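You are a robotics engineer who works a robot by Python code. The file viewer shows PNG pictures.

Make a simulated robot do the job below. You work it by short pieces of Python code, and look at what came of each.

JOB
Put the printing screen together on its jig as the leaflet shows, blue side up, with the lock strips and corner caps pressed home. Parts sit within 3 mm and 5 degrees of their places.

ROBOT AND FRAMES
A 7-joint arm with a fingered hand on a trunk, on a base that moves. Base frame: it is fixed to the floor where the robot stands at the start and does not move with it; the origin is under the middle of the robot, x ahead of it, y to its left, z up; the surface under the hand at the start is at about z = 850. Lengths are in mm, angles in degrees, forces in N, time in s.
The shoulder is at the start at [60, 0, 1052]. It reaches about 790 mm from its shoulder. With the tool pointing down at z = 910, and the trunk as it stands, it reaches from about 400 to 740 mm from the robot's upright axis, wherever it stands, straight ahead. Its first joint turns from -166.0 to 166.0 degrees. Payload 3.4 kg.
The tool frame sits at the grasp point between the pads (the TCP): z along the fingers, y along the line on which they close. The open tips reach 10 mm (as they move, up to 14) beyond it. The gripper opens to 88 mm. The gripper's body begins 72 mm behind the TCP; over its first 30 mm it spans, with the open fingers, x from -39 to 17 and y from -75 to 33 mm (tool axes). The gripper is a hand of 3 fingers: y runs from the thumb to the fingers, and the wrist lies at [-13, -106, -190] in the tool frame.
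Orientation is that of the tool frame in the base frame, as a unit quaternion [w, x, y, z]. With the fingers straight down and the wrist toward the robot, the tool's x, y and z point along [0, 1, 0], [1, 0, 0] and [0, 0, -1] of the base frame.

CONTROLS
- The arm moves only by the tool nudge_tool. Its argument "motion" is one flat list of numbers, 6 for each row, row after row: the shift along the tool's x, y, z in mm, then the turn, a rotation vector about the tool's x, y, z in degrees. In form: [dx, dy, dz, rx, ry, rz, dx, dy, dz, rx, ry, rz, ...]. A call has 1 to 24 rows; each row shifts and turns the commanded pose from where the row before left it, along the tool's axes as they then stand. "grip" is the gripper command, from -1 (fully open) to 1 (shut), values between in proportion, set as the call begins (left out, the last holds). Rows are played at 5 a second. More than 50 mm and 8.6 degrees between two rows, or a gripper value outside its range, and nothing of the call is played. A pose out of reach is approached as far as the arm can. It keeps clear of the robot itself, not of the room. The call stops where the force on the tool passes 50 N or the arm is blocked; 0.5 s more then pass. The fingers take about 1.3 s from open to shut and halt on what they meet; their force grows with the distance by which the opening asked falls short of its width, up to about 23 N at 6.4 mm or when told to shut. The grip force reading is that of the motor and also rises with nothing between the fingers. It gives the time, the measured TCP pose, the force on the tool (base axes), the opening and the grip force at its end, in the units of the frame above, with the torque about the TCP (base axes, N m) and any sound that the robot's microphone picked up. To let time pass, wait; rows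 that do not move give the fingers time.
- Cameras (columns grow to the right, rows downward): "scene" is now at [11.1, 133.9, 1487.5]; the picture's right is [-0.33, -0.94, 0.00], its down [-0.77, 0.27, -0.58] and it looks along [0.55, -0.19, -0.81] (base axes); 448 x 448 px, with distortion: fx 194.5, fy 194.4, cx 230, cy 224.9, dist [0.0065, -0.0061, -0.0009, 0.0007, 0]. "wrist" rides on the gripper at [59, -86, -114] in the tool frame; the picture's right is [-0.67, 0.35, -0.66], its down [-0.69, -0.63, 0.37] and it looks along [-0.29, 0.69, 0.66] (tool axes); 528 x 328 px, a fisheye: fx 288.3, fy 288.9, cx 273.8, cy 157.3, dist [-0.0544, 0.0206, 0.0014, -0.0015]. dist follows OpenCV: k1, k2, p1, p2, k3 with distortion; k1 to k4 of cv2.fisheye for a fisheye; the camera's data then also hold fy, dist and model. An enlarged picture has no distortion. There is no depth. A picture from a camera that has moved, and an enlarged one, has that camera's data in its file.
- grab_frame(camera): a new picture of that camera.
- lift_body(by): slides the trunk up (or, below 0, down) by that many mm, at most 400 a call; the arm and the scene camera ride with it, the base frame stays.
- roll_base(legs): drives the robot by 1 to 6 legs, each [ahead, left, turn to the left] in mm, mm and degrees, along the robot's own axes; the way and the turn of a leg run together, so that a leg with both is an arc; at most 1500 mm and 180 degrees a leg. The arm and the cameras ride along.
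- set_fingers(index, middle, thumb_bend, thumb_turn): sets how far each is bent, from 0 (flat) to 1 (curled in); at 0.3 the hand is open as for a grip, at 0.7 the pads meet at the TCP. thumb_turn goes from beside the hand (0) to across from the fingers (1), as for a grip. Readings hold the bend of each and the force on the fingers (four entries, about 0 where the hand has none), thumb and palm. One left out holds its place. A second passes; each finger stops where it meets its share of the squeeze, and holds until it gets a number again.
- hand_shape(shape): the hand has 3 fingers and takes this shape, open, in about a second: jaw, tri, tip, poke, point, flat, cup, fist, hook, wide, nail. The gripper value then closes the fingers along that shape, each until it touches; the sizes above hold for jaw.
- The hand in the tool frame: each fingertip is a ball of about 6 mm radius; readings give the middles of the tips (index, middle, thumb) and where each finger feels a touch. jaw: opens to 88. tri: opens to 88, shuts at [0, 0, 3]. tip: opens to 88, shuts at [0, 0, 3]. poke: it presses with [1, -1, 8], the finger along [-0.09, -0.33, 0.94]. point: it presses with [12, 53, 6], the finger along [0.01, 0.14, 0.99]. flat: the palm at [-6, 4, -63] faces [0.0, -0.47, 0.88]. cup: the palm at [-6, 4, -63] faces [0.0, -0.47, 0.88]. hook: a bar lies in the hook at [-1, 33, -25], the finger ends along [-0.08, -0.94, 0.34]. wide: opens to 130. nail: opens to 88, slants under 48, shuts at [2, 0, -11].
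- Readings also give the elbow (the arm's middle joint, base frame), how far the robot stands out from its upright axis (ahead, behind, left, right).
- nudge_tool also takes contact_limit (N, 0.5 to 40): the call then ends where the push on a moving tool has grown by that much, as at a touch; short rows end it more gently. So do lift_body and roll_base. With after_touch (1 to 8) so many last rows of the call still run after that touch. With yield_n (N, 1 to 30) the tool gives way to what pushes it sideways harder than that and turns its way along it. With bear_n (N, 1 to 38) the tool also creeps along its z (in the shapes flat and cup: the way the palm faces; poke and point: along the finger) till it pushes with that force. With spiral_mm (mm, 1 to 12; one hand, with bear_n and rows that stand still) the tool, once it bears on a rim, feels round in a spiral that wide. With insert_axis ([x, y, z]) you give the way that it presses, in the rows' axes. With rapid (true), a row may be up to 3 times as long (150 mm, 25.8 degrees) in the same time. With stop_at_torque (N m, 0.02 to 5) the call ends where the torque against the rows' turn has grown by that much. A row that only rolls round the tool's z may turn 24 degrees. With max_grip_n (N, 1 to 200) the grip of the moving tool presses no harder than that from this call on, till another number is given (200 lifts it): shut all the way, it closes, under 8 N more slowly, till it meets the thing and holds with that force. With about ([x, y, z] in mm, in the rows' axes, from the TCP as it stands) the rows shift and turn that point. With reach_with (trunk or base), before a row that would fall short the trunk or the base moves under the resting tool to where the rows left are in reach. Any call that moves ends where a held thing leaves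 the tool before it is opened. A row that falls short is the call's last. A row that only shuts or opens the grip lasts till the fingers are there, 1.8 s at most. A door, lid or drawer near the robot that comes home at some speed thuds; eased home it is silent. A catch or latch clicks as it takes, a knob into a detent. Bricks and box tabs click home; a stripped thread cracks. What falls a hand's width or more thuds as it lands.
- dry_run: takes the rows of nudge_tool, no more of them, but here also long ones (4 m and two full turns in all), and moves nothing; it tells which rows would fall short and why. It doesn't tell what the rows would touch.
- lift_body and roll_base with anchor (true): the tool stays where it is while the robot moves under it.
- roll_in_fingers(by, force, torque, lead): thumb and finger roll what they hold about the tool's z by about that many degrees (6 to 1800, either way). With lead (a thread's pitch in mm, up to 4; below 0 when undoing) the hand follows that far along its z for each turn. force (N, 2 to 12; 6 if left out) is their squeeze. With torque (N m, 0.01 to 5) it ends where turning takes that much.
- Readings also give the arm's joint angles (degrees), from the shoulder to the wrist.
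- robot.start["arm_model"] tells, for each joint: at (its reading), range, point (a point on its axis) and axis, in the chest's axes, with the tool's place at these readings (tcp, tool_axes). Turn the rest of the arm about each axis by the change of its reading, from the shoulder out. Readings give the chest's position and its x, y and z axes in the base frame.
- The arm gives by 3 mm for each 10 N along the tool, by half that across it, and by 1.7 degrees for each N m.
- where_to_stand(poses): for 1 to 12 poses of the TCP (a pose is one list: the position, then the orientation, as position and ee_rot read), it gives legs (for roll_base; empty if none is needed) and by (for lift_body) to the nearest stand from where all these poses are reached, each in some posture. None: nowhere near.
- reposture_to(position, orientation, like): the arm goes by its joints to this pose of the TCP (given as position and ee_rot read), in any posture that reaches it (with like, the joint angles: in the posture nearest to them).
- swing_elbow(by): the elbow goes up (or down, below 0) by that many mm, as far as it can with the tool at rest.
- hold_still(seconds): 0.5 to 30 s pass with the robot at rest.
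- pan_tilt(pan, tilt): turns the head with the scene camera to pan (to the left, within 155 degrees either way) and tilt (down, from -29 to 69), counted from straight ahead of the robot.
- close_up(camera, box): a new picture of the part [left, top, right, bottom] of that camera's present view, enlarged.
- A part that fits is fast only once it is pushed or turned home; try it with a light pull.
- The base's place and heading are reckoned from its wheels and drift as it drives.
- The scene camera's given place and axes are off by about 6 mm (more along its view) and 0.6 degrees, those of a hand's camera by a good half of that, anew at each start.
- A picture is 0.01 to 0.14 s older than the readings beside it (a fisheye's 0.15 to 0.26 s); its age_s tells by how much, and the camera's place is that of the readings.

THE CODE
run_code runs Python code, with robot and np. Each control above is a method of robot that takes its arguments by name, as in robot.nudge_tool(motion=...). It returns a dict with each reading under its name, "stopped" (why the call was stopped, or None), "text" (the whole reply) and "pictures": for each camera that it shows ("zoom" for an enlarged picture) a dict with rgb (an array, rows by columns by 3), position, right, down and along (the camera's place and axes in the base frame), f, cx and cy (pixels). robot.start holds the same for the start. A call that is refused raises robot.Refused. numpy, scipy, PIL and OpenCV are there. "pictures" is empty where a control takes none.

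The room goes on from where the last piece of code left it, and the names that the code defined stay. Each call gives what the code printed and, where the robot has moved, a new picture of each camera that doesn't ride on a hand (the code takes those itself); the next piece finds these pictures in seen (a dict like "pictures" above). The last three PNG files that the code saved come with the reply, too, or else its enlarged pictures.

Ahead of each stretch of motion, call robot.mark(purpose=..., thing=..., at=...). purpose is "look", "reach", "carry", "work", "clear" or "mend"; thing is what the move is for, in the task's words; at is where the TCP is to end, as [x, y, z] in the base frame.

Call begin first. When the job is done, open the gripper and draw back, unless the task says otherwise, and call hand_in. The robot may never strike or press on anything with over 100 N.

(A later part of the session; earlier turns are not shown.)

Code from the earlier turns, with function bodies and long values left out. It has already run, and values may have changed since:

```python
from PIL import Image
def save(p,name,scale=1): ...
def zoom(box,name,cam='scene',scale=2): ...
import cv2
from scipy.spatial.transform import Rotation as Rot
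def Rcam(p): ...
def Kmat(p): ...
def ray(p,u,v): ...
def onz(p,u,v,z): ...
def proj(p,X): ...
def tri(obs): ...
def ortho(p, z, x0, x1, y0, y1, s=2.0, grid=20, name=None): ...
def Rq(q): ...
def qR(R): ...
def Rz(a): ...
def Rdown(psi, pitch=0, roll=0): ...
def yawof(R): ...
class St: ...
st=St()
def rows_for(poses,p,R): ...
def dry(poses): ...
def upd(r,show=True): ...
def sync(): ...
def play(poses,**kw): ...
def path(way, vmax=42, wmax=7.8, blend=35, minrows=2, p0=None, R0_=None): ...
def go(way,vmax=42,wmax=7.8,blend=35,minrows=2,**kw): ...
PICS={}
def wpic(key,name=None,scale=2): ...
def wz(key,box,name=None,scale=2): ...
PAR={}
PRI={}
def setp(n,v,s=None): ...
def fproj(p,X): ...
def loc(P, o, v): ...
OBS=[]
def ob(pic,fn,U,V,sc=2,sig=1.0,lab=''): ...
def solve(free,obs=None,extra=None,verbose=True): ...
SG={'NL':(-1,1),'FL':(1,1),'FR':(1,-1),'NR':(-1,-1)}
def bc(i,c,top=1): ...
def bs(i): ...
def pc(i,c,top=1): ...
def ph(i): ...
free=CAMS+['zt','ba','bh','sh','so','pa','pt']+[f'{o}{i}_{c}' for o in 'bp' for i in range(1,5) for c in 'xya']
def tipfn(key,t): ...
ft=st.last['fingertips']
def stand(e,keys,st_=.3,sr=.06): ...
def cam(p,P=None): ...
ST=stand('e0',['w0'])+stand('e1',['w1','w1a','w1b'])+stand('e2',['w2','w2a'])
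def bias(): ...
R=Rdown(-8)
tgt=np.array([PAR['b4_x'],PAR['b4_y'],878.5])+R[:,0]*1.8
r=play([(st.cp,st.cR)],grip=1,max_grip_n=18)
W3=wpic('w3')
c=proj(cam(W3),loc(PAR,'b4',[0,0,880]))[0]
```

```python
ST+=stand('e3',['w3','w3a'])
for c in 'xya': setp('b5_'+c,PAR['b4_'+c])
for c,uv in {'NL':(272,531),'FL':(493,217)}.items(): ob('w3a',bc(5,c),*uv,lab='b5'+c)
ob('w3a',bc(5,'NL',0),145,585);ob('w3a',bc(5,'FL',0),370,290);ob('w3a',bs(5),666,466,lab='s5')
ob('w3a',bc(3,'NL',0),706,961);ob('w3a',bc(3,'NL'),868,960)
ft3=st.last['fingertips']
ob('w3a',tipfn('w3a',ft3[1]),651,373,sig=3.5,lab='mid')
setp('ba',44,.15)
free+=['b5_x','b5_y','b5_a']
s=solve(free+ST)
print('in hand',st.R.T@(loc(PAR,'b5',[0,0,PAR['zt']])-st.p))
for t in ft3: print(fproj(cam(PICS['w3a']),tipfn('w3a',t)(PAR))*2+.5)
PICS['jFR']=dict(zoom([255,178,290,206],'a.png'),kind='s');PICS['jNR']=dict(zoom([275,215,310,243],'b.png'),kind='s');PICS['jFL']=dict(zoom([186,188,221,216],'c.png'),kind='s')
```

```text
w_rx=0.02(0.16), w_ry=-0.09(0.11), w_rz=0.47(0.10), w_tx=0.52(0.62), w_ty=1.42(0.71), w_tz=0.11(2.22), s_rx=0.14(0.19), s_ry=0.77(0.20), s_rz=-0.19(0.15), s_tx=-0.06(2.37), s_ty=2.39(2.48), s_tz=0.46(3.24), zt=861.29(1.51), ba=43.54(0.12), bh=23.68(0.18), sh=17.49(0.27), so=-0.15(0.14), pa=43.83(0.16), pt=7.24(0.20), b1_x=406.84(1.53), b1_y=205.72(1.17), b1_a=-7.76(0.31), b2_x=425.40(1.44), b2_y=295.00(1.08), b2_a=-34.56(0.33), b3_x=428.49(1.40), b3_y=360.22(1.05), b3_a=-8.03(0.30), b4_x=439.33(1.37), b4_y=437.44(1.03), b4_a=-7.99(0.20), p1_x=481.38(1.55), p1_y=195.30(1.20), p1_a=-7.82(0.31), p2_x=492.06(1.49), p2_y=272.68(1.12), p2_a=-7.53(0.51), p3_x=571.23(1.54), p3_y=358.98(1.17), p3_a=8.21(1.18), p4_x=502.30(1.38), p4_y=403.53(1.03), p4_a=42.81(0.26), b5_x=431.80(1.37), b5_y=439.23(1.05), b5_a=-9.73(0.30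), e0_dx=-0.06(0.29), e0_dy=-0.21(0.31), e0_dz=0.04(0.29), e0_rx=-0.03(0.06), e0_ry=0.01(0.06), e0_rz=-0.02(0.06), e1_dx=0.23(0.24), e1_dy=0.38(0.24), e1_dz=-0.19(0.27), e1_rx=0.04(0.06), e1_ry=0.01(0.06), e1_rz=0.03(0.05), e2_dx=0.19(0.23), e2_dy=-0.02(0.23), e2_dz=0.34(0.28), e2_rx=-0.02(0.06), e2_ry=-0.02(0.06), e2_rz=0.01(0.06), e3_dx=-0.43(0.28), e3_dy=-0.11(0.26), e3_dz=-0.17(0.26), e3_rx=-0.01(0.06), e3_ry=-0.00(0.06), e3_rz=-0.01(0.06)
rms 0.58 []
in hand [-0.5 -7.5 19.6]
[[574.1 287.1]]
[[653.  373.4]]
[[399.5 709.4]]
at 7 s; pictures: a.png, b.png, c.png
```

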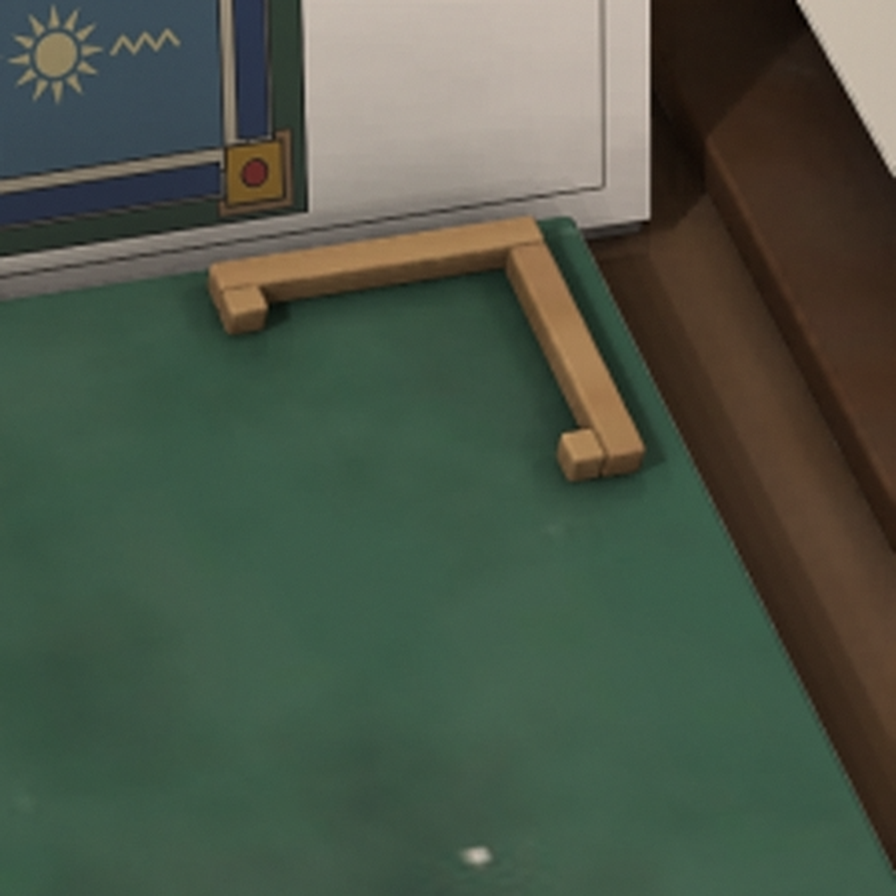

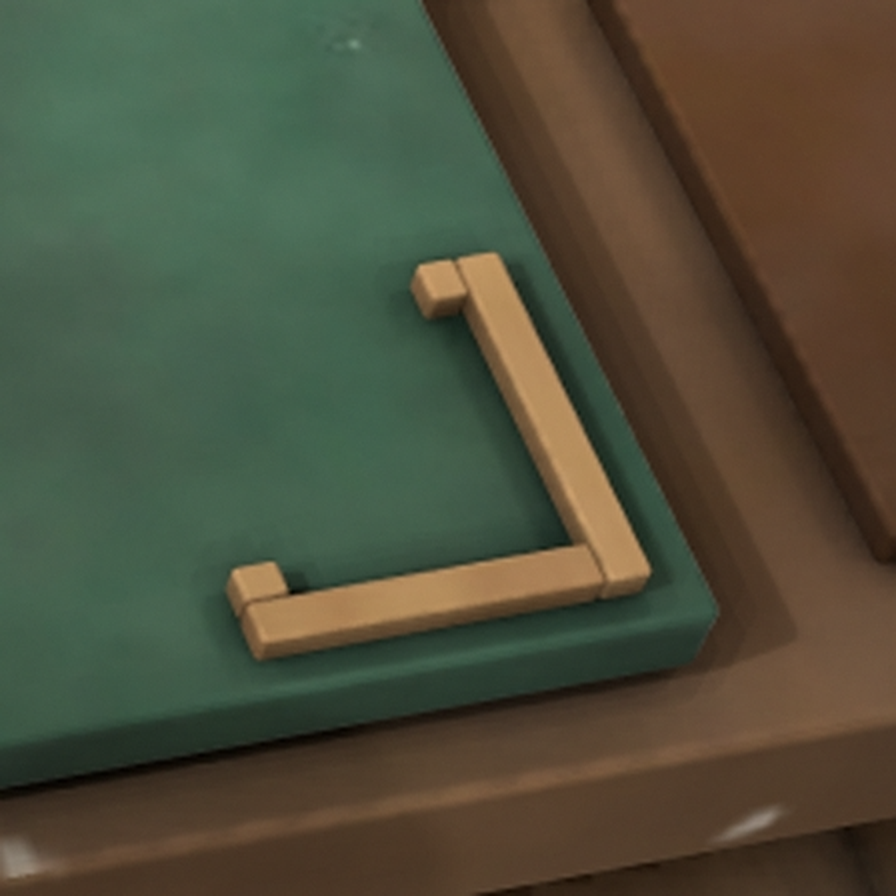

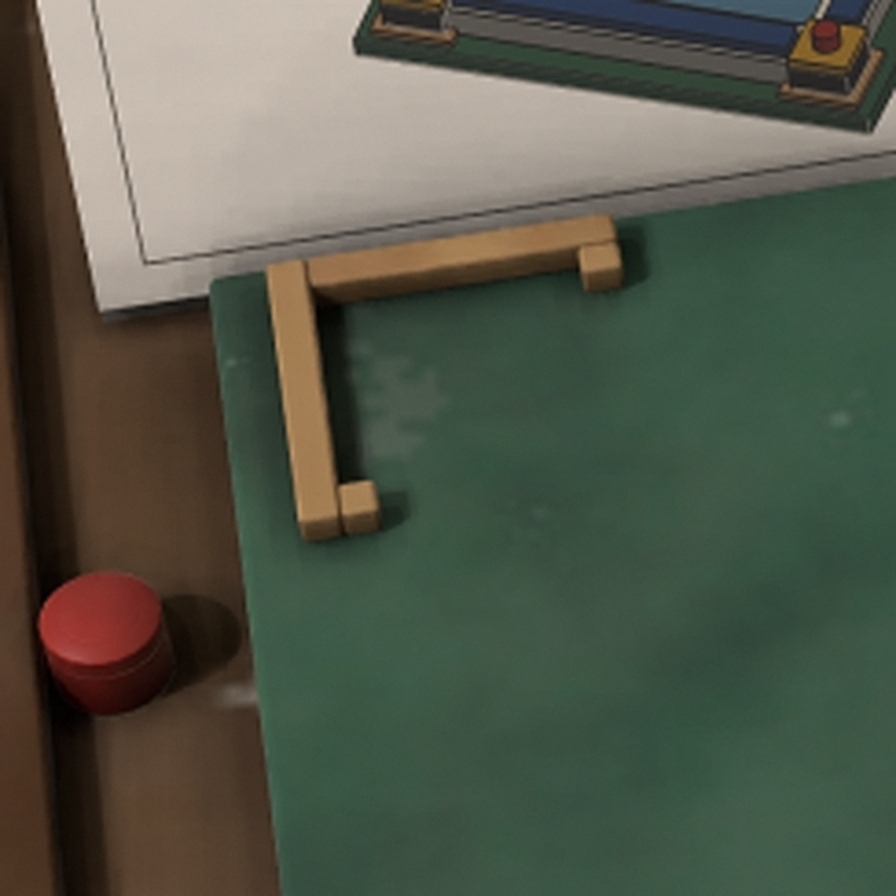

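```python
setp('j_x',480);setp('j_y',-60);setp('j_a',-7.8);setp('zj',864,8);setp('Lx',200,30);setp('Ly',280,30);setp('hp',23,2);setp('rw',6,1);setp('rh',5,2);setp('nw',5.5,1)
def jp(c,u,v,top=1):
    # u,v: functions/tags for the outward coordinate along x and y in the pocket
    def val(P,t): return {'O':P['hp']+P['rw'],'I':P['hp'],'N':P['hp']-P['nw'],'i':-P['hp'],'e':-P['hp']-P['rw']}[t]
    sx,sy=SG[c]
    return lambda P: loc(P,'j',[sx*(P['Lx']/2+val(P,u)),sy*(P['Ly']/2+val(P,v)),P['zj']+top*P['rh']])
def pocket(c,P=None,z=None):
    P=P or PAR; return loc(P,'j',[SG[c][0]*P['Lx']/2,SG[c][1]*P['Ly']/2,P['zj'] if z is None else z])
for pic,c,d in [('jFL','FL',{'OO':(266,264),'II':(310,287),'eO':(301,521),'iN':(374,481),'eN':(378,510),'Oe':(610,215),'Ni':(585,273),'Ne':(620,268)}),
 ('jFR','FR',{'Oe':(208,266),'OO':(534,217),'II':(508,247),'eO':(645,452),'Ne':(231,314),'Ni':(268,307),'iN':(560,433),'eN':(570,461)}),
 ('jNR','NR',{'eO':(497,252),'OO':(651,573),'II':(586,545),'Oe':(258,641),'eN':(415,265),'iN':(428,296),'Ne':(232,568),'Ni':(277,562)}),
 ('z3','NL',{'OO':(174,445),'eO':(162,351),'Oe':(299,427),'eN':(189,348),'Ne':(296,411)}),
 ('w1b','FL',{'OO':(913,136),'eO':(885,372),'eN':(925,384)})]:
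    for t,uv in d.items(): ob(pic,jp(c,t[0],t[1]),*uv,lab=c+t,sig=1.3)
ob('jFL',jp('FL','e','O',0),305,541);ob('jNR',jp('NR','O','O',0),645,592);ob('jNR',jp('NR','O','e',0),257,660);ob('w1b',jp('FL','e','O',0),866,374);ob('jFR',jp('FR','e','O',0),638,470)
free+=['j_x','j_y','j_a','zj','Lx','Ly','hp','rw','rh','nw']
def extra(P):
    p=PICS['w3a']; h=p['tR'].T@(loc(P,'b5',[0,0,P['zt']])-p['tp']); return [(h[1]+4.0)/.6]
s=solve(free+ST,extra=extra)
for c in SG: print(c,pocket(c))
print('in hand',st.R.T@(loc(PAR,'b5',[0,0,PAR['zt']])-st.p))
```

```text
w_rx=0.05(0.15), w_ry=-0.05(0.10), w_rz=0.47(0.10), w_tx=0.80(0.59), w_ty=1.53(0.68), w_tz=4.56(1.16), s_rx=0.07(0.11), s_ry=0.99(0.14), s_rz=-0.24(0.13), s_tx=2.67(1.80), s_ty=2.71(1.80), s_tz=7.07(2.37), zt=858.54(0.92), ba=43.50(0.12), bh=23.65(0.17), sh=17.46(0.27), so=-0.13(0.14), pa=43.77(0.15), pt=7.30(0.20), b1_x=409.57(0.86), b1_y=204.19(0.88), b1_a=-7.74(0.31), b2_x=428.16(0.73), b2_y=293.36(0.76), b2_a=-34.53(0.33), b3_x=431.27(0.66), b3_y=358.53(0.70), b3_a=-7.98(0.30), b4_x=442.09(0.63), b4_y=435.70(0.66), b4_a=-8.00(0.20), p1_x=483.97(0.88), p1_y=193.92(0.91), p1_a=-7.82(0.31), p2_x=494.70(0.78), p2_y=271.20(0.80), p2_a=-7.51(0.51), p3_x=573.90(0.89), p3_y=357.51(0.86), p3_a=8.28(1.17), p4_x=504.94(0.65), p4_y=401.85(0.68), p4_a=42.81(0.26), b5_x=434.61(0.58), b5_y=437.40(0.67), b5_a=-9.70(0.30), j_x=464.05(1.39), j_y=-73.52(1.55), j_a=-7.89(0.17), zj=868.91(1.06), Lx=220.13(0.66), Ly=299.49(0.95), hp=22.77(0.17), rw=6.56(0.17), rh=4.76(0.26), nw=6.15(0.21), e0_dx=-0.09(0.30), e0_dy=-0.26(0.32), e0_dz=0.02(0.29), e0_rx=-0.03(0.06), e0_ry=0.02(0.06), e0_rz=-0.01(0.06), e1_dx=0.23(0.24), e1_dy=0.27(0.22), e1_dz=-0.19(0.27), e1_rx=0.05(0.06), e1_ry=0.01(0.06), e1_rz=0.02(0.05), e2_dx=0.24(0.23), e2_dy=0.05(0.22),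 e2_dz=0.35(0.28), e2_rx=-0.02(0.06), e2_ry=-0.02(0.06), e2_rz=0.01(0.06), e3_dx=-0.37(0.27), e3_dy=-0.10(0.26), e3_dz=-0.18(0.27), e3_rx=-0.01(0.06), e3_ry=-0.00(0.06), e3_rz=-0.01(0.06)
rms 0.93 [('z3', 'NLOO', (np.float64(1.0), np.float64(4.4))), ('z3', 'NLOe', (np.float64(0.3), np.float64(2.9))), ('w1b', 'FLeN', (np.float64(-1.1), np.float64(10.9)))]
NL [375.6  89.9 868.9]
FL [593.6  59.7 868.9]
FR [ 552.5 -237.   868.9]
NR [ 334.5 -206.7  868.9]
in hand [-2.  -4.4 22.3]
at 7 s; pictures: none, as the robot has not moved
```

```python
OBS[:]=[o for o in OBS if not(o[0]=='w1b' and o[5]=='FLeN')]
def T(*o): return tri([(cam(PICS[k]),(u+.5)/2-.5,(v+.5)/2-.5) for k,u,v in o])
def Z(k,u,v,z): return onz(cam(PICS[k]),(u+.5)/2-.5,(v+.5)/2-.5,z)
def tojig(X): 
    d=Rz(-PAR['j_a'])@(np.array(X)-[PAR['j_x'],PAR['j_y'],0]); return d
for nm,o in {'TL':[('L1',19,226),('w0',773,134),('w1',980,257),('w2',1033,218)],'BL':[('jFL',101,312),('w0',483,349)],'BR':[('jFR',650,218),('w0',726,622)]}.items():
    X,e=T(*o);print(nm,X,np.round(e,1),'jig',tojig(X))
for nm,a in {'BL':('jFL',101,312,852),'BR':('jFR',650,218,852),'table far right corner':('M1',635,124,850),'table far edge':('M1',200,180,850),'tray R near left':('M1',253,808,858),'tray R near right':('M1',862,700,858),'table near edge':('M1',890,752,850),'table near edge2':('M1',400,838,850)}.items():
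    X=Z(*a);print(nm,X,'jig',tojig(X))
```

```text
TL [ 795.8   92.3 1113.1] [0.3 0.5 0.4 0.7] jig [ 305.8  209.8 1113.1]
BL [641.9 113.1 857.2] [0.2 0.2] jig [150.6 209.2 857.2]
BR [ 586.2 -301.2  857.6] [0.9 0.9] jig [ 152.3 -208.7  857.6]
BL [647.4 112.9 852. ] jig [156.  209.8 852. ]
BR [ 590.2 -304.4  852. ] jig [ 156.7 -211.4  852. ]
table far right corner [ 705.4 -831.8  850. ] jig [ 343.2 -718.   850. ]
table far edge [ 751.7 -521.9  850. ] jig [ 346.5 -404.7  850. ]
tray R near left [ 302.9 -276.6  858. ] jig [-131.7 -223.3  858. ]
tray R near right [ 258.7 -592.5  858. ] jig [-132.2 -542.3  858. ]
table near edge [ 232.1 -590.4  850. ] jig [-158.8 -543.9  850. ]
table near edge2 [ 269.  -337.5  850. ] jig [-157.  -288.3  850. ]
at 7 s; pictures: none, as the robot has not moved
```

```python
def hold_from(Xobj,Robj,p=None,R=None):
    p=st.p if p is None else p; R=st.R if R is None else R
    st.hp=R.T@(np.array(Xobj)-p); st.hR=R.T@Robj
def tcp_for(Xobj,Robj,level=False):
    R=Robj@st.hR.T
    if level: R=Rdown(yawof(R))
    return np.array(Xobj)-R@st.hp,R
hold_from(loc(PAR,'b5',[0,0,PAR['zt']]),Rz(PAR['b5_a']))
p,R=tcp_for(pocket('FL')+[0,0,22],Rz(PAR['j_a']-90),True);print(p,yawof(R))
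way=[(st.cp+[0,0,75],st.cR),(p+[0,0,45],R),(p,R)]
ps=path(way);print(len(ps),dry(ps[:24])[:200])
robot.mark(purpose='carry',thing='corner block',at=[float(x) for x in p])
go(way)
print(st.last['joint angles'])
W=wpic('w4','a.png')
c=proj(cam(W),pocket('FL')+[0,0,15])[0];print(c)
wz('w4a',[c[0]-90,c[1]-90,c[0]+90,c[1]+90],'b.png')
```

```text
[595.1  55.1 913.3] -96.05184177495079
17 every row is in reach
fingertips at the last pose, as now bent (base frame): [[597.0, 31.0, 911.0], [583.0, 33.0, 911.0], [597.0, 83.0, 911.0]]
t 10.9 stop: None | p [594.8  52.7 914.7] yaw -95.8 tz [ 0. -0.] | F [-0.5, -0.5, -0.8] T [0.03, 0.0, 0.01] w 34.4 g 18.6 | cmd-meas [ 0.3  2.4 -1.4]
    ['touch: [[5.1, 19.4, 3.5], [-9.6, 18.6, 2.9], [0.1, -25.8, 2.6]]', "joints allow a turn about the tool's z of: [0.0, -190.0]"]
[-19.4, 62.1, -7.3, 41.5, -27.7, 91.1, 114.0]
[225.5 230.7]
w4a (528, 528, 3) f 670.2 415.2 44.2
at 11 s; pictures: scene, a.png, b.png
```

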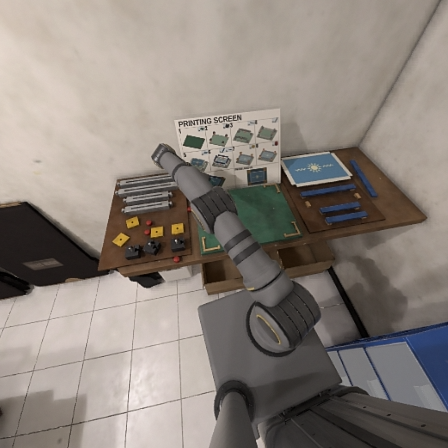

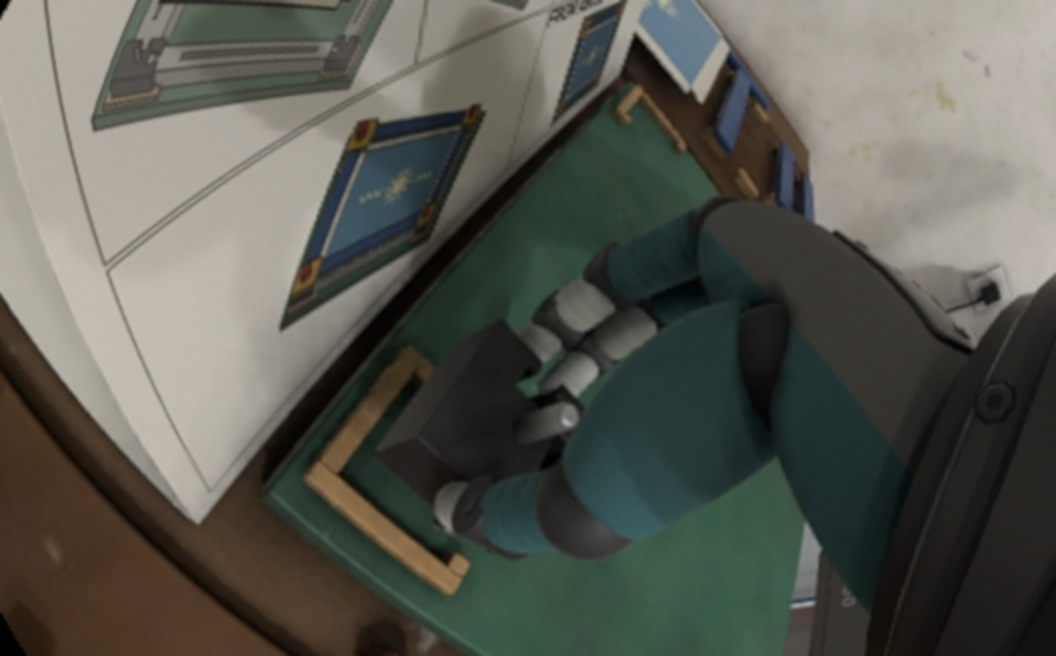

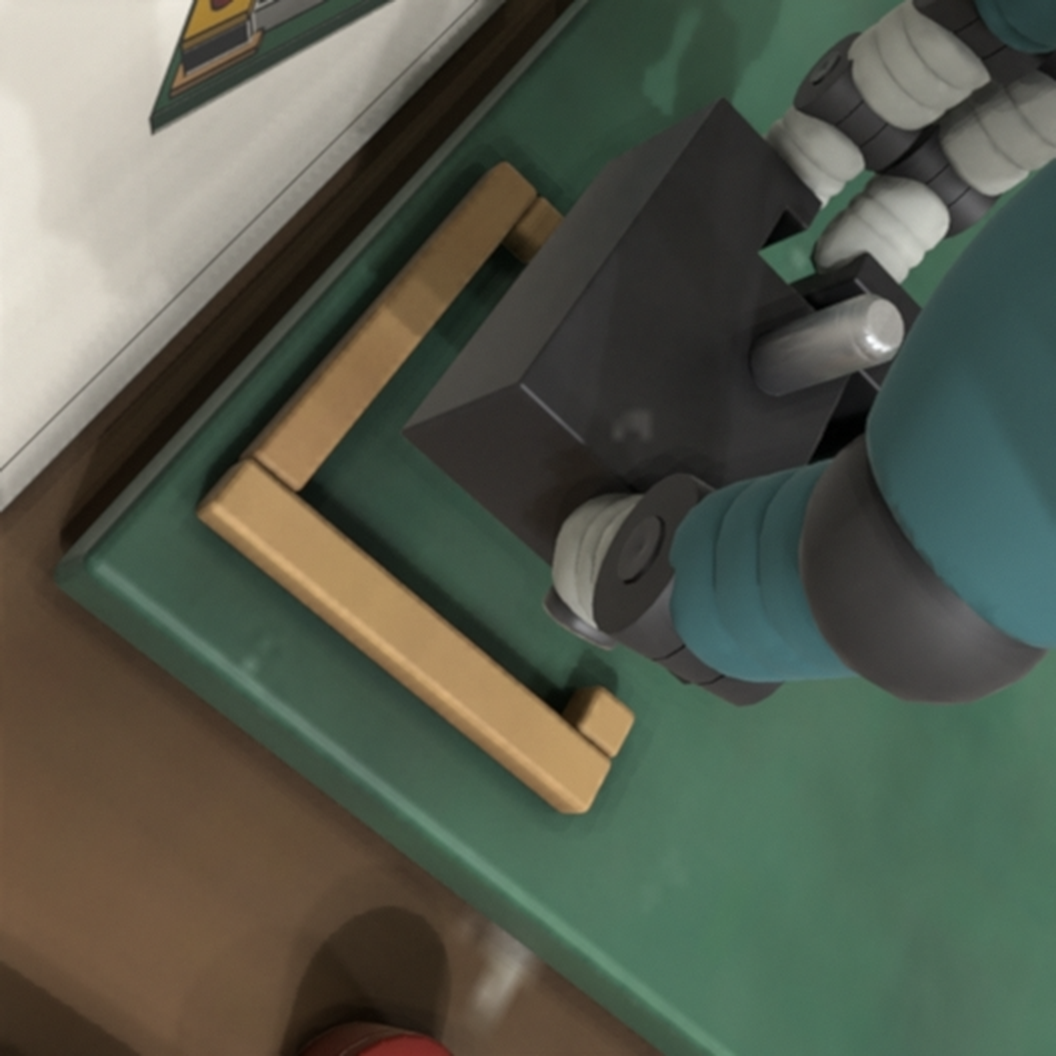

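```python
wz('w4b',[295,0,405,110],'a.png')
ST+=stand('e4',['w4','w4a','w4b'])
for t,uv in {'II':(301,490),'OO':(214,505),'eO':(584,811),'eN':(636,718),'iN':(599,685),'Oe':(507,160),'Ie':(539,194)}.items(): ob('w4a',jp('FL',t[0],t[1]),*uv,lab='FL'+t,sig=1.5)
ob('w4a',jp('FL','O','O',0),195,514,sig=1.5)
# 6-dof held things
def pose6(P,o): return np.array([P[o+'_x'],P[o+'_y'],P[o+'_z']]), Rz(P[o+'_a'])@Rot.from_rotvec([P[o+'_u'],P[o+'_v'],0],degrees=True).as_matrix()
def new6(o,X,Rm,sp=3,sa=4,st_=3):
    a=np.degrees(np.arctan2(Rm[1,0],Rm[0,0])); rv=Rot.from_matrix(Rz(-a)@Rm).as_rotvec(degrees=True)
    for n,v,s in zip('xyzauv',list(X)+[a,rv[0],rv[1]],[sp,sp,sp,sa,st_,st_]): setp(o+'_'+n,v,s)
    return [o+'_'+n for n in 'xyzauv']
def l6(P,o,v):
    X,Rm=pose6(P,o); return X+np.asarray(v,float)@Rm.T
def hb(o,c,top=1): return lambda P: l6(P,o,[SG[c][0]*P['ba']/2,SG[c][1]*P['ba']/2,top*P['bh']])
def hs(o): return lambda P: l6(P,o,[0,0,P['bh']+P['sh']])
H=new6('h1',st.p+st.R@st.hp,st.R@st.hR)
ob('w4a',hb('h1','NL'),521,385,lab='hNL');ob('w4a',hb('h1','FL'),723,97,lab='hFL');ob('w4a',hb('h1','NL',0),402,433,lab='hNL0');ob('w4a',hb('h1','FL',0),608,163,lab='hFL0');ob('w4a',hs('h1'),886,325,lab='hs')
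ft4=st.last['fingertips'];print(ft4)
s=solve(free+ST+H,extra=extra)
X,Rm=pose6(PAR,'h1');print('block-pocket',X-pocket('FL'),PAR['h1_a']-PAR['j_a'],'in hand',st.R.T@(X-st.p))
def overlay(key,segs,name,sc=2,col=(0,255,0),pts=()):
    p=cam(PICS[key]); im=cv2.resize(np.asarray(p['rgb']).astype('uint8'),None,fx=sc,fy=sc,interpolation=cv2.INTER_CUBIC)
    for sg in segs:
        A,B=np.array(sg[0],float),np.array(sg[1],float); c=sg[2] if len(sg)>2 else col
        uv=(fproj(p,A+np.linspace(0,1,12)[:,None]*(B-A))+.5)*sc-.5
        if np.abs(uv).max()<2e4: cv2.polylines(im,[np.round(uv*16).astype(np.int32)],False,c,1,cv2.LINE_AA,4)
    for X in pts:
        uv=(fproj(p,X)[0]+.5)*sc-.5; cv2.circle(im,tuple(int(round(t)) for t in uv),3,(255,0,255),1)
    Image.fromarray(im).save(name)
def loop(ps,c=(0,255,0)): return [(ps[i],ps[(i+1)%len(ps)],c) for i in range(len(ps))]
def boxsegs(X,Rm,hx,hy,z0,z1,c=(0,255,0)):
    cs=[(-hx,hy),(hx,hy),(hx,-hy),(-hx,-hy)]
    a=[X+Rm@np.array([x,y,z0]) for x,y in cs];b=[X+Rm@np.array([x,y,z1]) for x,y in cs]
    return loop(a,c)+loop(b,c)+[(u,v,c) for u,v in zip(a,b)]
def railsegs(c): return loop([jp(c,*t)(PAR) for t in ('OO','Oe','Ne','Ni','Ii','II','iI','iN','eN','eO')],(0,255,255))
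overlay('w4a',boxsegs(X,Rm,PAR['ba']/2,PAR['ba']/2,0,PAR['bh'])+railsegs('FL'),'b.png',pts=[st.p+st.R@np.array(t) for t in ft4])
```

```text
w4b (528, 528, 3) f 1024.0 -66.1 697.7
[[5.5, 22.6, 2.9], [-8.8, 21.8, 2.9], [-0.5, -29.1, 3.0]]
w_rx=0.16(0.12), w_ry=0.10(0.10), w_rz=0.41(0.08), w_tx=1.52(0.57), w_ty=1.23(0.59), w_tz=4.42(0.88), s_rx=0.19(0.11), s_ry=0.92(0.12), s_rz=-0.40(0.11), s_tx=1.53(1.57), s_ty=2.55(1.68), s_tz=8.43(1.62), zt=858.25(0.76), ba=43.50(0.10), bh=23.77(0.17), sh=17.56(0.23), so=-0.10(0.13), pa=43.77(0.14), pt=7.18(0.20), b1_x=409.12(0.39), b1_y=204.41(0.46), b1_a=-7.85(0.29), b2_x=427.89(0.39), b2_y=293.37(0.45), b2_a=-34.65(0.32), b3_x=431.13(0.42), b3_y=358.40(0.45), b3_a=-7.93(0.29), b4_x=442.04(0.48), b4_y=435.63(0.47), b4_a=-8.06(0.18), p1_x=483.49(0.42), p1_y=194.06(0.49), p1_a=-7.81(0.29), p2_x=494.35(0.44), p2_y=271.10(0.48), p2_a=-7.65(0.50), p3_x=573.64(0.71), p3_y=357.16(0.70), p3_a=8.06(1.18), p4_x=504.89(0.48), p4_y=401.73(0.50), p4_a=42.76(0.24), b5_x=434.64(0.46), b5_y=437.29(0.49), b5_a=-9.73(0.29), j_x=463.22(0.65), j_y=-73.09(0.64), j_a=-8.05(0.14), zj=867.39(0.89), Lx=219.76(0.45), Ly=299.23(0.66), hp=22.54(0.14), rw=6.61(0.14), rh=4.64(0.27), nw=5.96(0.19), e0_dx=-0.05(0.28), e0_dy=-0.38(0.35), e0_dz=-0.06(0.29), e0_rx=-0.06(0.07), e0_ry=0.01(0.06), e0_rz=-0.02(0.06), e1_dx=0.36(0.25), e1_dy=0.14(0.22), e1_dz=-0.31(0.29), e1_rx=0.09(0.07), e1_ry=0.02(0.06), e1_rz=0.04(0.06), e2_dx=0.20(0.23), e2_dy=0.15(0.22), e2_dz=0.16(0.25), e2_rx=-0.01(0.06), e2_ry=-0.02(0.06), e2_rz=0.02(0.06), e3_dx=-0.47(0.27), e3_dy=0.03(0.26), e3_dz=-0.42(0.30), e3_rx=-0.00(0.06), e3_ry=-0.00(0.06), e3_rz=-0.02(0.06), e4_dx=-0.02(0.29), e4_dy=0.01(0.29), e4_dz=0.88(0.58), e4_rx=-0.00(0.06), e4_ry=0.01(0.06), e4_rz=-0.00(0.06), h1_x=593.17(0.56), h1_y=56.42(0.68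), h1_z=892.38(1.12), h1_a=-97.62(0.33), h1_u=0.58(0.43), h1_v=0.49(0.40)
rms 0.73 [('jNR', 'NRiN', (np.float64(1.5), np.float64(2.2))), ('z3', 'NLOO', (np.float64(1.2), np.float64(4.5))), ('z3', 'NLOe', (np.float64(0.2), np.float64(2.9))), ('jNR', '', (np.float64(-2.5), np.float64(-1.2))), ('w4a', 'FLeO', (np.float64(1.4), np.float64(2.1)))]
block-pocket [ 0.2 -3.2 25. ] -89.56945108221474 in hand [-2.  -3.5 22.3]
at 11 s; pictures: a.png, b.png
```

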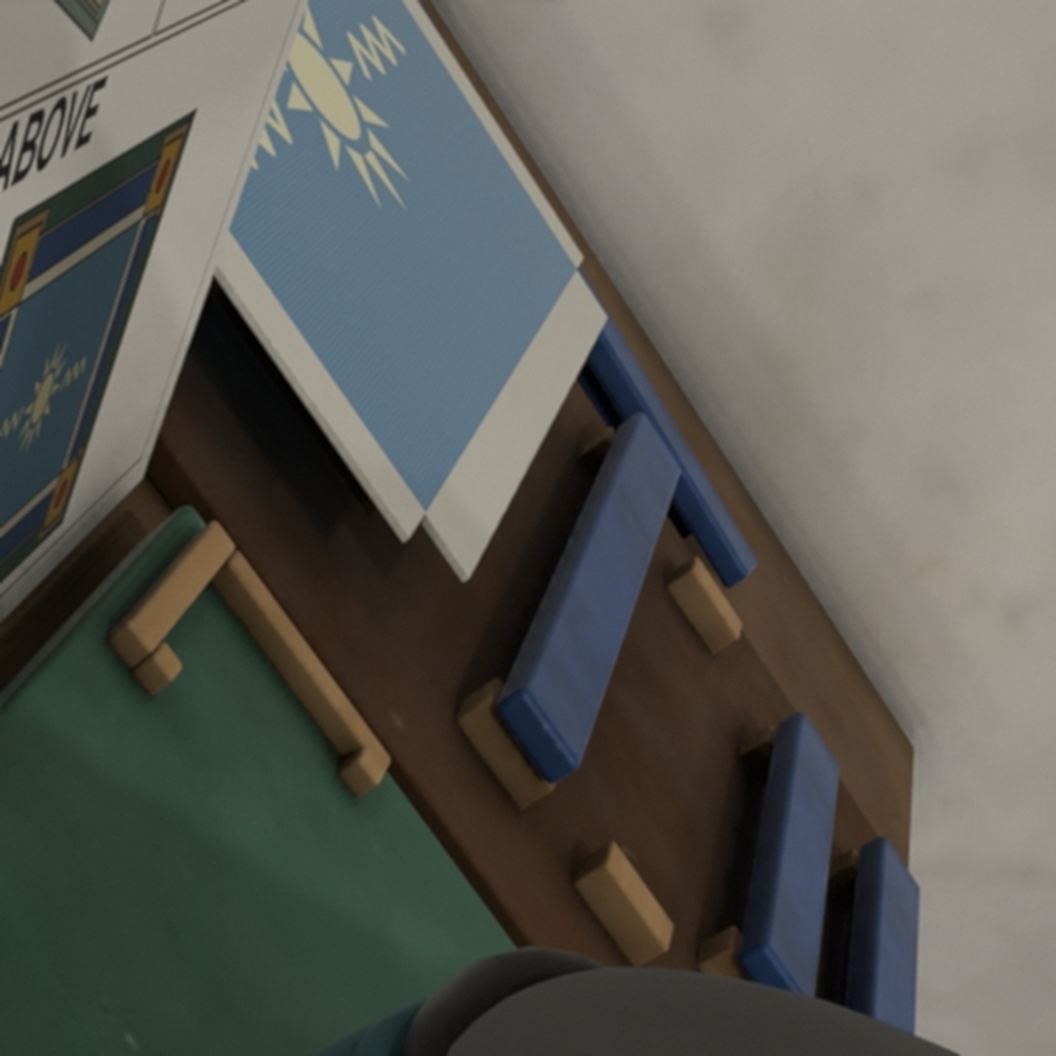

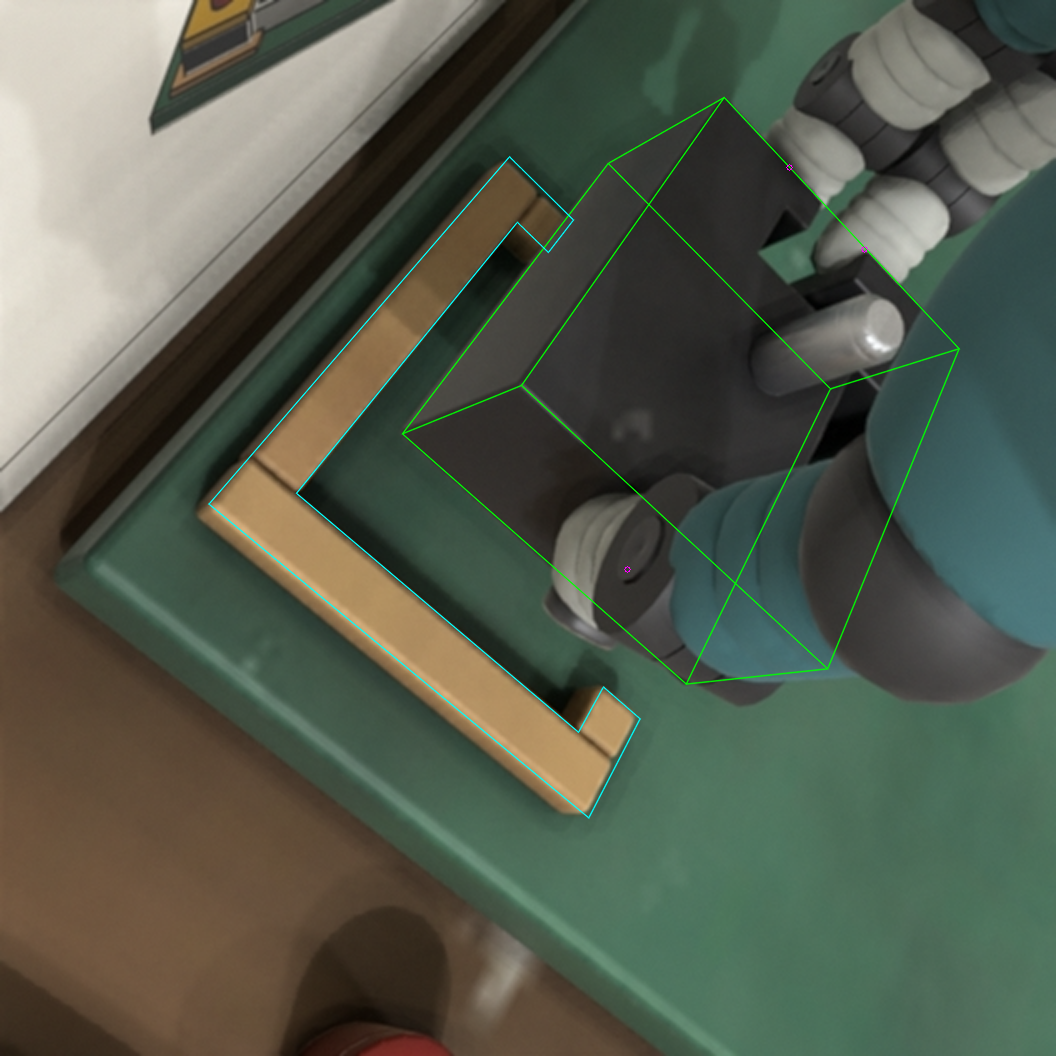

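```python
hold_from(X,Rm)
d=pocket('FL')+[0,0,8.5]-X
go([(st.cp+d,Rz(-.4)@st.cR)],vmax=10)
W=wpic('w5')
c=proj(cam(W),pocket('FL')+[0,0,10])[0]
wz('w5a',[c[0]-75,c[1]-75,c[0]+75,c[1]+75])
X=st.p+st.R@st.hp;Rm=st.R@st.hR
print(X-pocket('FL'))
overlay('w5a',boxsegs(X,Rm,PAR['ba']/2,PAR['ba']/2,0,PAR['bh'])+railsegs('FL'),'b.png')
save(PICS['w5a'],'a.png',2)
```

```text
t 11.9 stop: None | p [594.7  56.3 898. ] yaw -96.3 tz [-0.2 -0.1] | F [0.4, 0.8, -0.2] T [0.02, 0.02, 0.01] w 34.4 g 17.9 | cmd-meas [ 0.2  2.  -1.2]
    ['touch: [[5.3, 18.9, 3.2], [-8.9, 18.0, 3.2], [-0.3, -25.8, 2.7]]', "joints allow a turn about the tool's z of: [0.0, -190.0]"]
w5a (528, 528, 3) f 868.6 391.3 29.3
[0.  0.3 8.3]
at 12 s; pictures: scene, b.png, a.png
```

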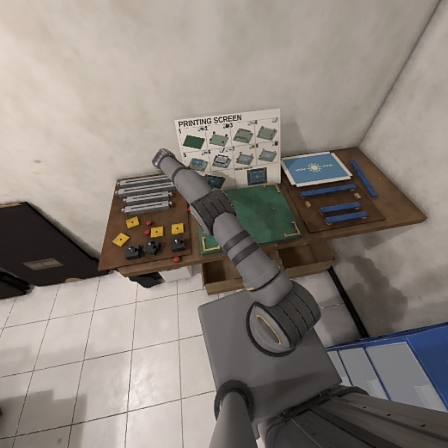

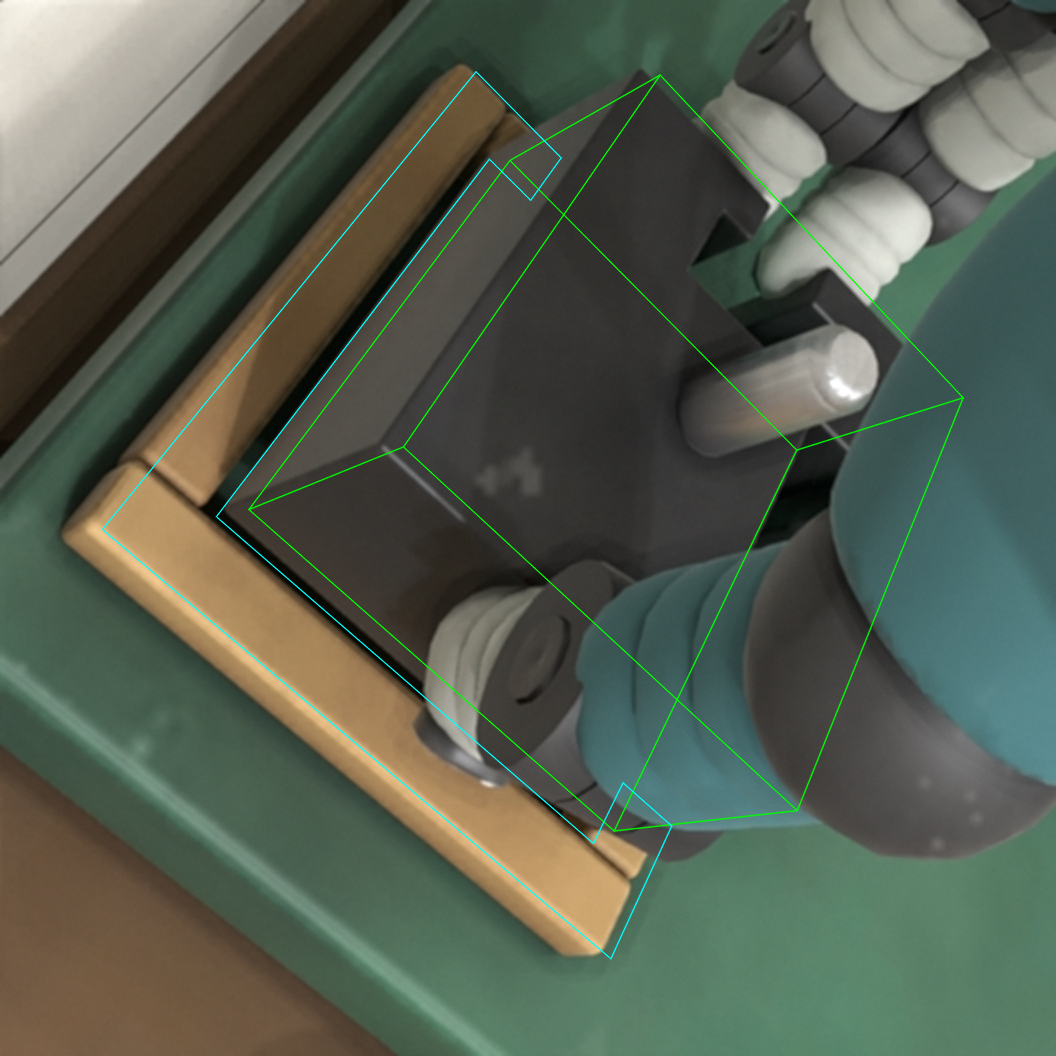

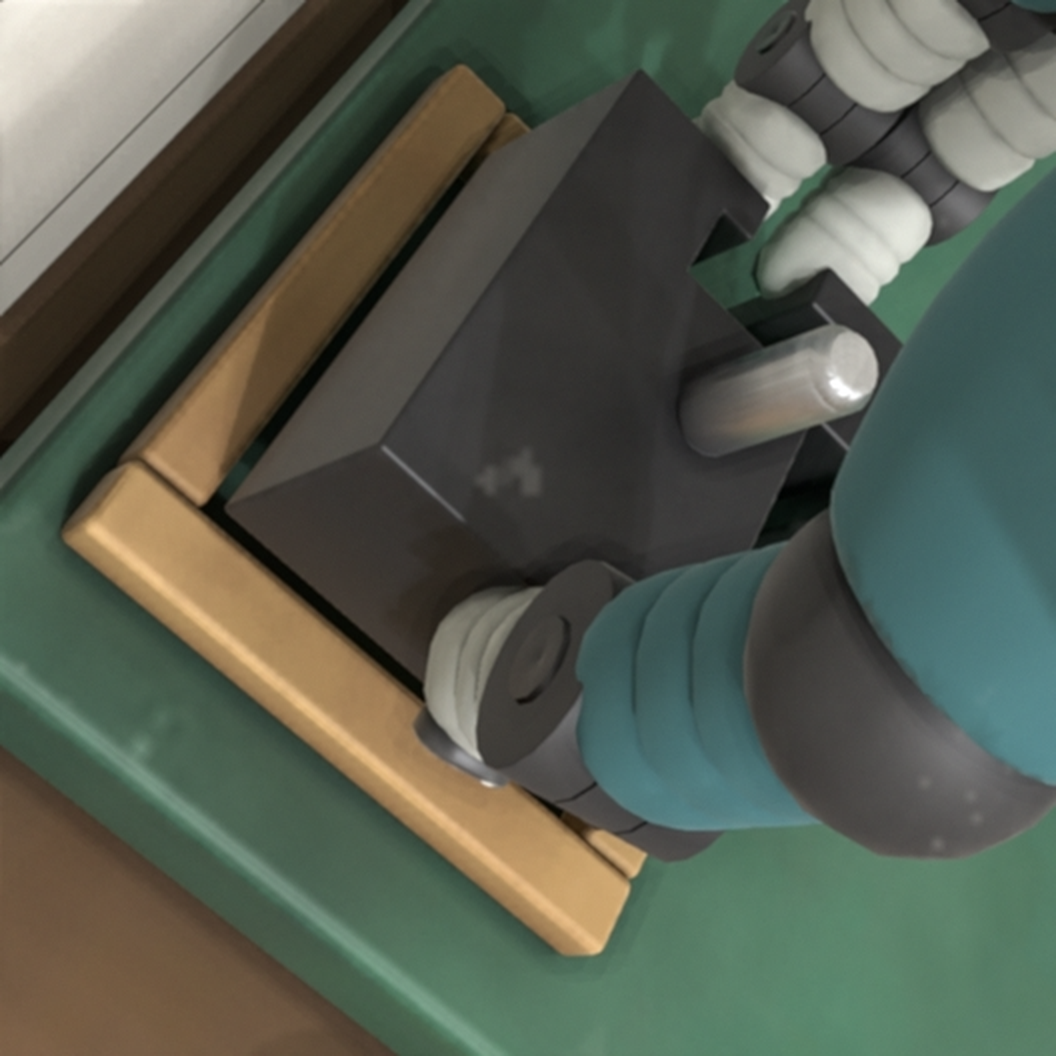

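```python
SP,SR=.7,.12
for e in ('e0','e1','e2','e3','e4'):
    for a in 'xyz': PRI[e+'_d'+a]=(0,SP);PRI[e+'_r'+a]=(0,SR)
ST+=stand('e5',['w5','w5a'],SP,SR)
for t,uv in {'II':(202,506),'OO':(84,520),'eO':(600,951),'Oe':(466,62),'Ie':(506,110),'eI':(632,884)}.items(): ob('w5a',jp('FL',t[0],t[1]),*uv,lab='FL'+t,sig=1.8)
H2=new6('h2',st.p+st.R@st.hp,st.R@st.hR)
ob('w5a',hb('h2','NL'),383,446,lab='hNL');ob('w5a',hb('h2','FL'),641,68,lab='hFL');ob('w5a',hb('h2','NL',0),224,507,lab='hNL0');ob('w5a',hs('h2'),852,365,lab='hs')
def incam(P,key,o):
    c=cam(PICS[key],P);X,Rm=pose6(P,o);return Rcam(c)@(X-c['position']),Rcam(c)@Rm
def same(P,k1,o1,k2,o2,sp=.15,sr=.2):
    a,A=incam(P,k1,o1);b,B=incam(P,k2,o2);return list((a-b)/sp)+list(Rot.from_matrix(A.T@B).as_rotvec(degrees=True)/sr)
def extra2(P): return extra(P)+same(P,'w4a','h1','w5a','h2')+[(P['h1_z']-P['zj'])*0]
import time;t0=time.time()
s=solve(free+ST+H+H2,extra=extra2)
X,Rm=pose6(PAR,'h2');print('block-pocket',X-pocket('FL'),PAR['h2_a']-PAR['j_a'],'in hand',st.R.T@(X-st.p),time.time()-t0)
for k in ('w0','w1','w2','w3','w4','w5'):
    p=PICS[k]; print(p['tR'].T@(p['position']-p['tp']), np.round(Rcam(p)@p['tR'],4).ravel().tolist())
```

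```text
w_rx=0.17(0.14), w_ry=0.01(0.12), w_rz=0.40(0.11), w_tx=1.43(0.66), w_ty=1.02(0.67), w_tz=4.15(0.97), s_rx=0.14(0.11), s_ry=0.93(0.13), s_rz=-0.39(0.12), s_tx=2.25(1.66), s_ty=2.87(1.71), s_tz=7.57(1.80), zt=857.88(0.77), ba=43.60(0.11), bh=23.80(0.17), sh=17.49(0.20), so=-0.07(0.12), pa=43.85(0.15), pt=7.21(0.20), b1_x=409.30(0.47), b1_y=204.00(0.53), b1_a=-7.85(0.30), b2_x=428.13(0.44), b2_y=293.14(0.50), b2_a=-34.65(0.32), b3_x=431.35(0.46), b3_y=358.29(0.50), b3_a=-7.89(0.30), b4_x=442.33(0.53), b4_y=435.69(0.53), b4_a=-8.07(0.20), p1_x=483.81(0.50), p1_y=193.61(0.56), p1_a=-7.84(0.30), p2_x=494.71(0.49), p2_y=270.82(0.53), p2_a=-7.64(0.50), p3_x=574.18(0.75), p3_y=356.99(0.74), p3_a=8.09(1.17), p4_x=505.31(0.53), p4_y=401.68(0.56), p4_a=42.72(0.25), b5_x=434.73(0.49), b5_y=437.33(0.57), b5_a=-9.80(0.32), j_x=463.38(0.84), j_y=-73.90(0.83), j_a=-8.05(0.14), zj=867.43(0.88), Lx=220.13(0.50), Ly=299.64(0.73), hp=22.66(0.12), rw=6.61(0.12), rh=4.68(0.26), nw=6.02(0.18), e0_dx=-0.24(0.60), e0_dy=-0.78(0.66), e0_dz=-0.05(0.63), e0_rx=-0.08(0.11), e0_ry=0.04(0.11), e0_rz=-0.05(0.10), e1_dx=0.46(0.42), e1_dy=0.17(0.43), e1_dz=-0.65(0.51), e1_rx=0.12(0.11), e1_ry=0.06(0.10), e1_rz=0.06(0.09), e2_dx=0.18(0.41), e2_dy=0.35(0.42), e2_dz=-0.06(0.47), e2_rx=-0.03(0.11), e2_ry=-0.02(0.11), e2_rz=0.04(0.10), e3_dx=-0.43(0.44), e3_dy=0.01(0.49), e3_dz=-1.03(0.54), e3_rx=-0.03(0.11), e3_ry=-0.02(0.11), e3_rz=-0.03(0.12), e4_dx=0.85(0.62), e4_dy=0.12(0.51), e4_dz=2.45(0.80), e4_rx=-0.01(0.12), e4_ry=0.01(0.12), e4_rz=-0.01(0.11), e5_dx=-0.94(0.62), e5_dy=-0.39(0.51), e5_dz=0.20(0.56), e5_rx=-0.02(0.12), e5_ry=0.00(0.12), e5_rz=0.01(0.11), h1_x=594.16(0.72), h1_y=56.38(0.75), h1_z=894.02(1.14), h1_a=-97.47(0.30), h1_u=0.79(0.36), h1_v=0.57(0.35), h2_x=593.91(0.71), h2_y=60.19(0.74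), h2_z=875.79(1.02), h2_a=-97.82(0.29), h2_u=0.83(0.36), h2_v=0.43(0.35)
rms 0.67 [('jNR', 'NRiN', (np.float64(1.5), np.float64(2.0))), ('z3', 'NLOO', (np.float64(1.1), np.float64(4.5))), ('z3', 'NLOe', (np.float64(0.2), np.float64(2.9)))]
block-pocket [0.6 1.2 8.4] -89.76707296707296 in hand [-1.1 -3.8 22.2] 12.694668054580688
[  58.   -86.4 -115.5] [-0.6702, 0.3475, -0.6558, -0.6849, -0.63, 0.3661, -0.2859, 0.6945, 0.6602]
[  57.7  -85.5 -114.5] [-0.6708, 0.3466, -0.6556, -0.6848, -0.629, 0.3681, -0.2848, 0.6958, 0.6593]
[  58.1  -85.4 -115.2] [-0.6697, 0.3501, -0.655, -0.6859, -0.6298, 0.3647, -0.2847, 0.6935, 0.6618]
[  58.8  -85.  -115.4] [-0.6694, 0.3503, -0.6551, -0.6863, -0.6291, 0.365, -0.2843, 0.6939, 0.6616]
[  58.4  -85.1 -113.2] [-0.6673, 0.3507, -0.657, -0.6879, -0.6284, 0.3633, -0.2855, 0.6944, 0.6606]
[  59.4  -86.  -114.2] [-0.6705, 0.3502, -0.6541, -0.6858, -0.6288, 0.3664, -0.283, 0.6942, 0.6617]
at 12 s; pictures: none, as the robot has not moved
```

```python
hold_from(X,Rm)
p0=st.cp+[-.5,-1.0,0]
r=play([(p0+[0,0,-z],st.cR) for z in (1.5,3.5,5.5,7.5,9.5,11.5)],contact_limit=4)
W=wpic('w6')
c=proj(cam(W),pocket('FL')+[0,0,10])[0]
wz('w6a',[c[0]-75,c[1]-75,c[0]+75,c[1]+75],'a.png')
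print((st.p+st.R@st.hp)-pocket('FL'))
```

```text
t 13.2 stop: stopped in row 4: the force on the tool changed by as much as was asked; the commanded pose now lies on the row's line, as far along as the tool got | p [593.9  54.7 895.8] yaw -96.3 tz [-0.2  0. ] | F [-0.3, -0.8, -1.2] T [0.0, -0.04, -0.03] w 34.4 g 18.2 | cmd-meas [  0.5   2.6 -10.5]
    ['touch: [[4.5, 18.8, 3.1], [-8.7, 17.8, 2.7], [0.4, -26.6, 1.4]]', "joints allow a turn about the tool's z of: [0.0, -200.0]", "stopped in row 4: the force on the tool changed by as much as was asked; the commanded pose now lies on the row's line, as far along as the tool got"]
w6a (528, 528, 3) f 869.9 391.3 32.6
[-0.2 -0.4  6.2]
at 13 s; pictures: scene, a.png
```

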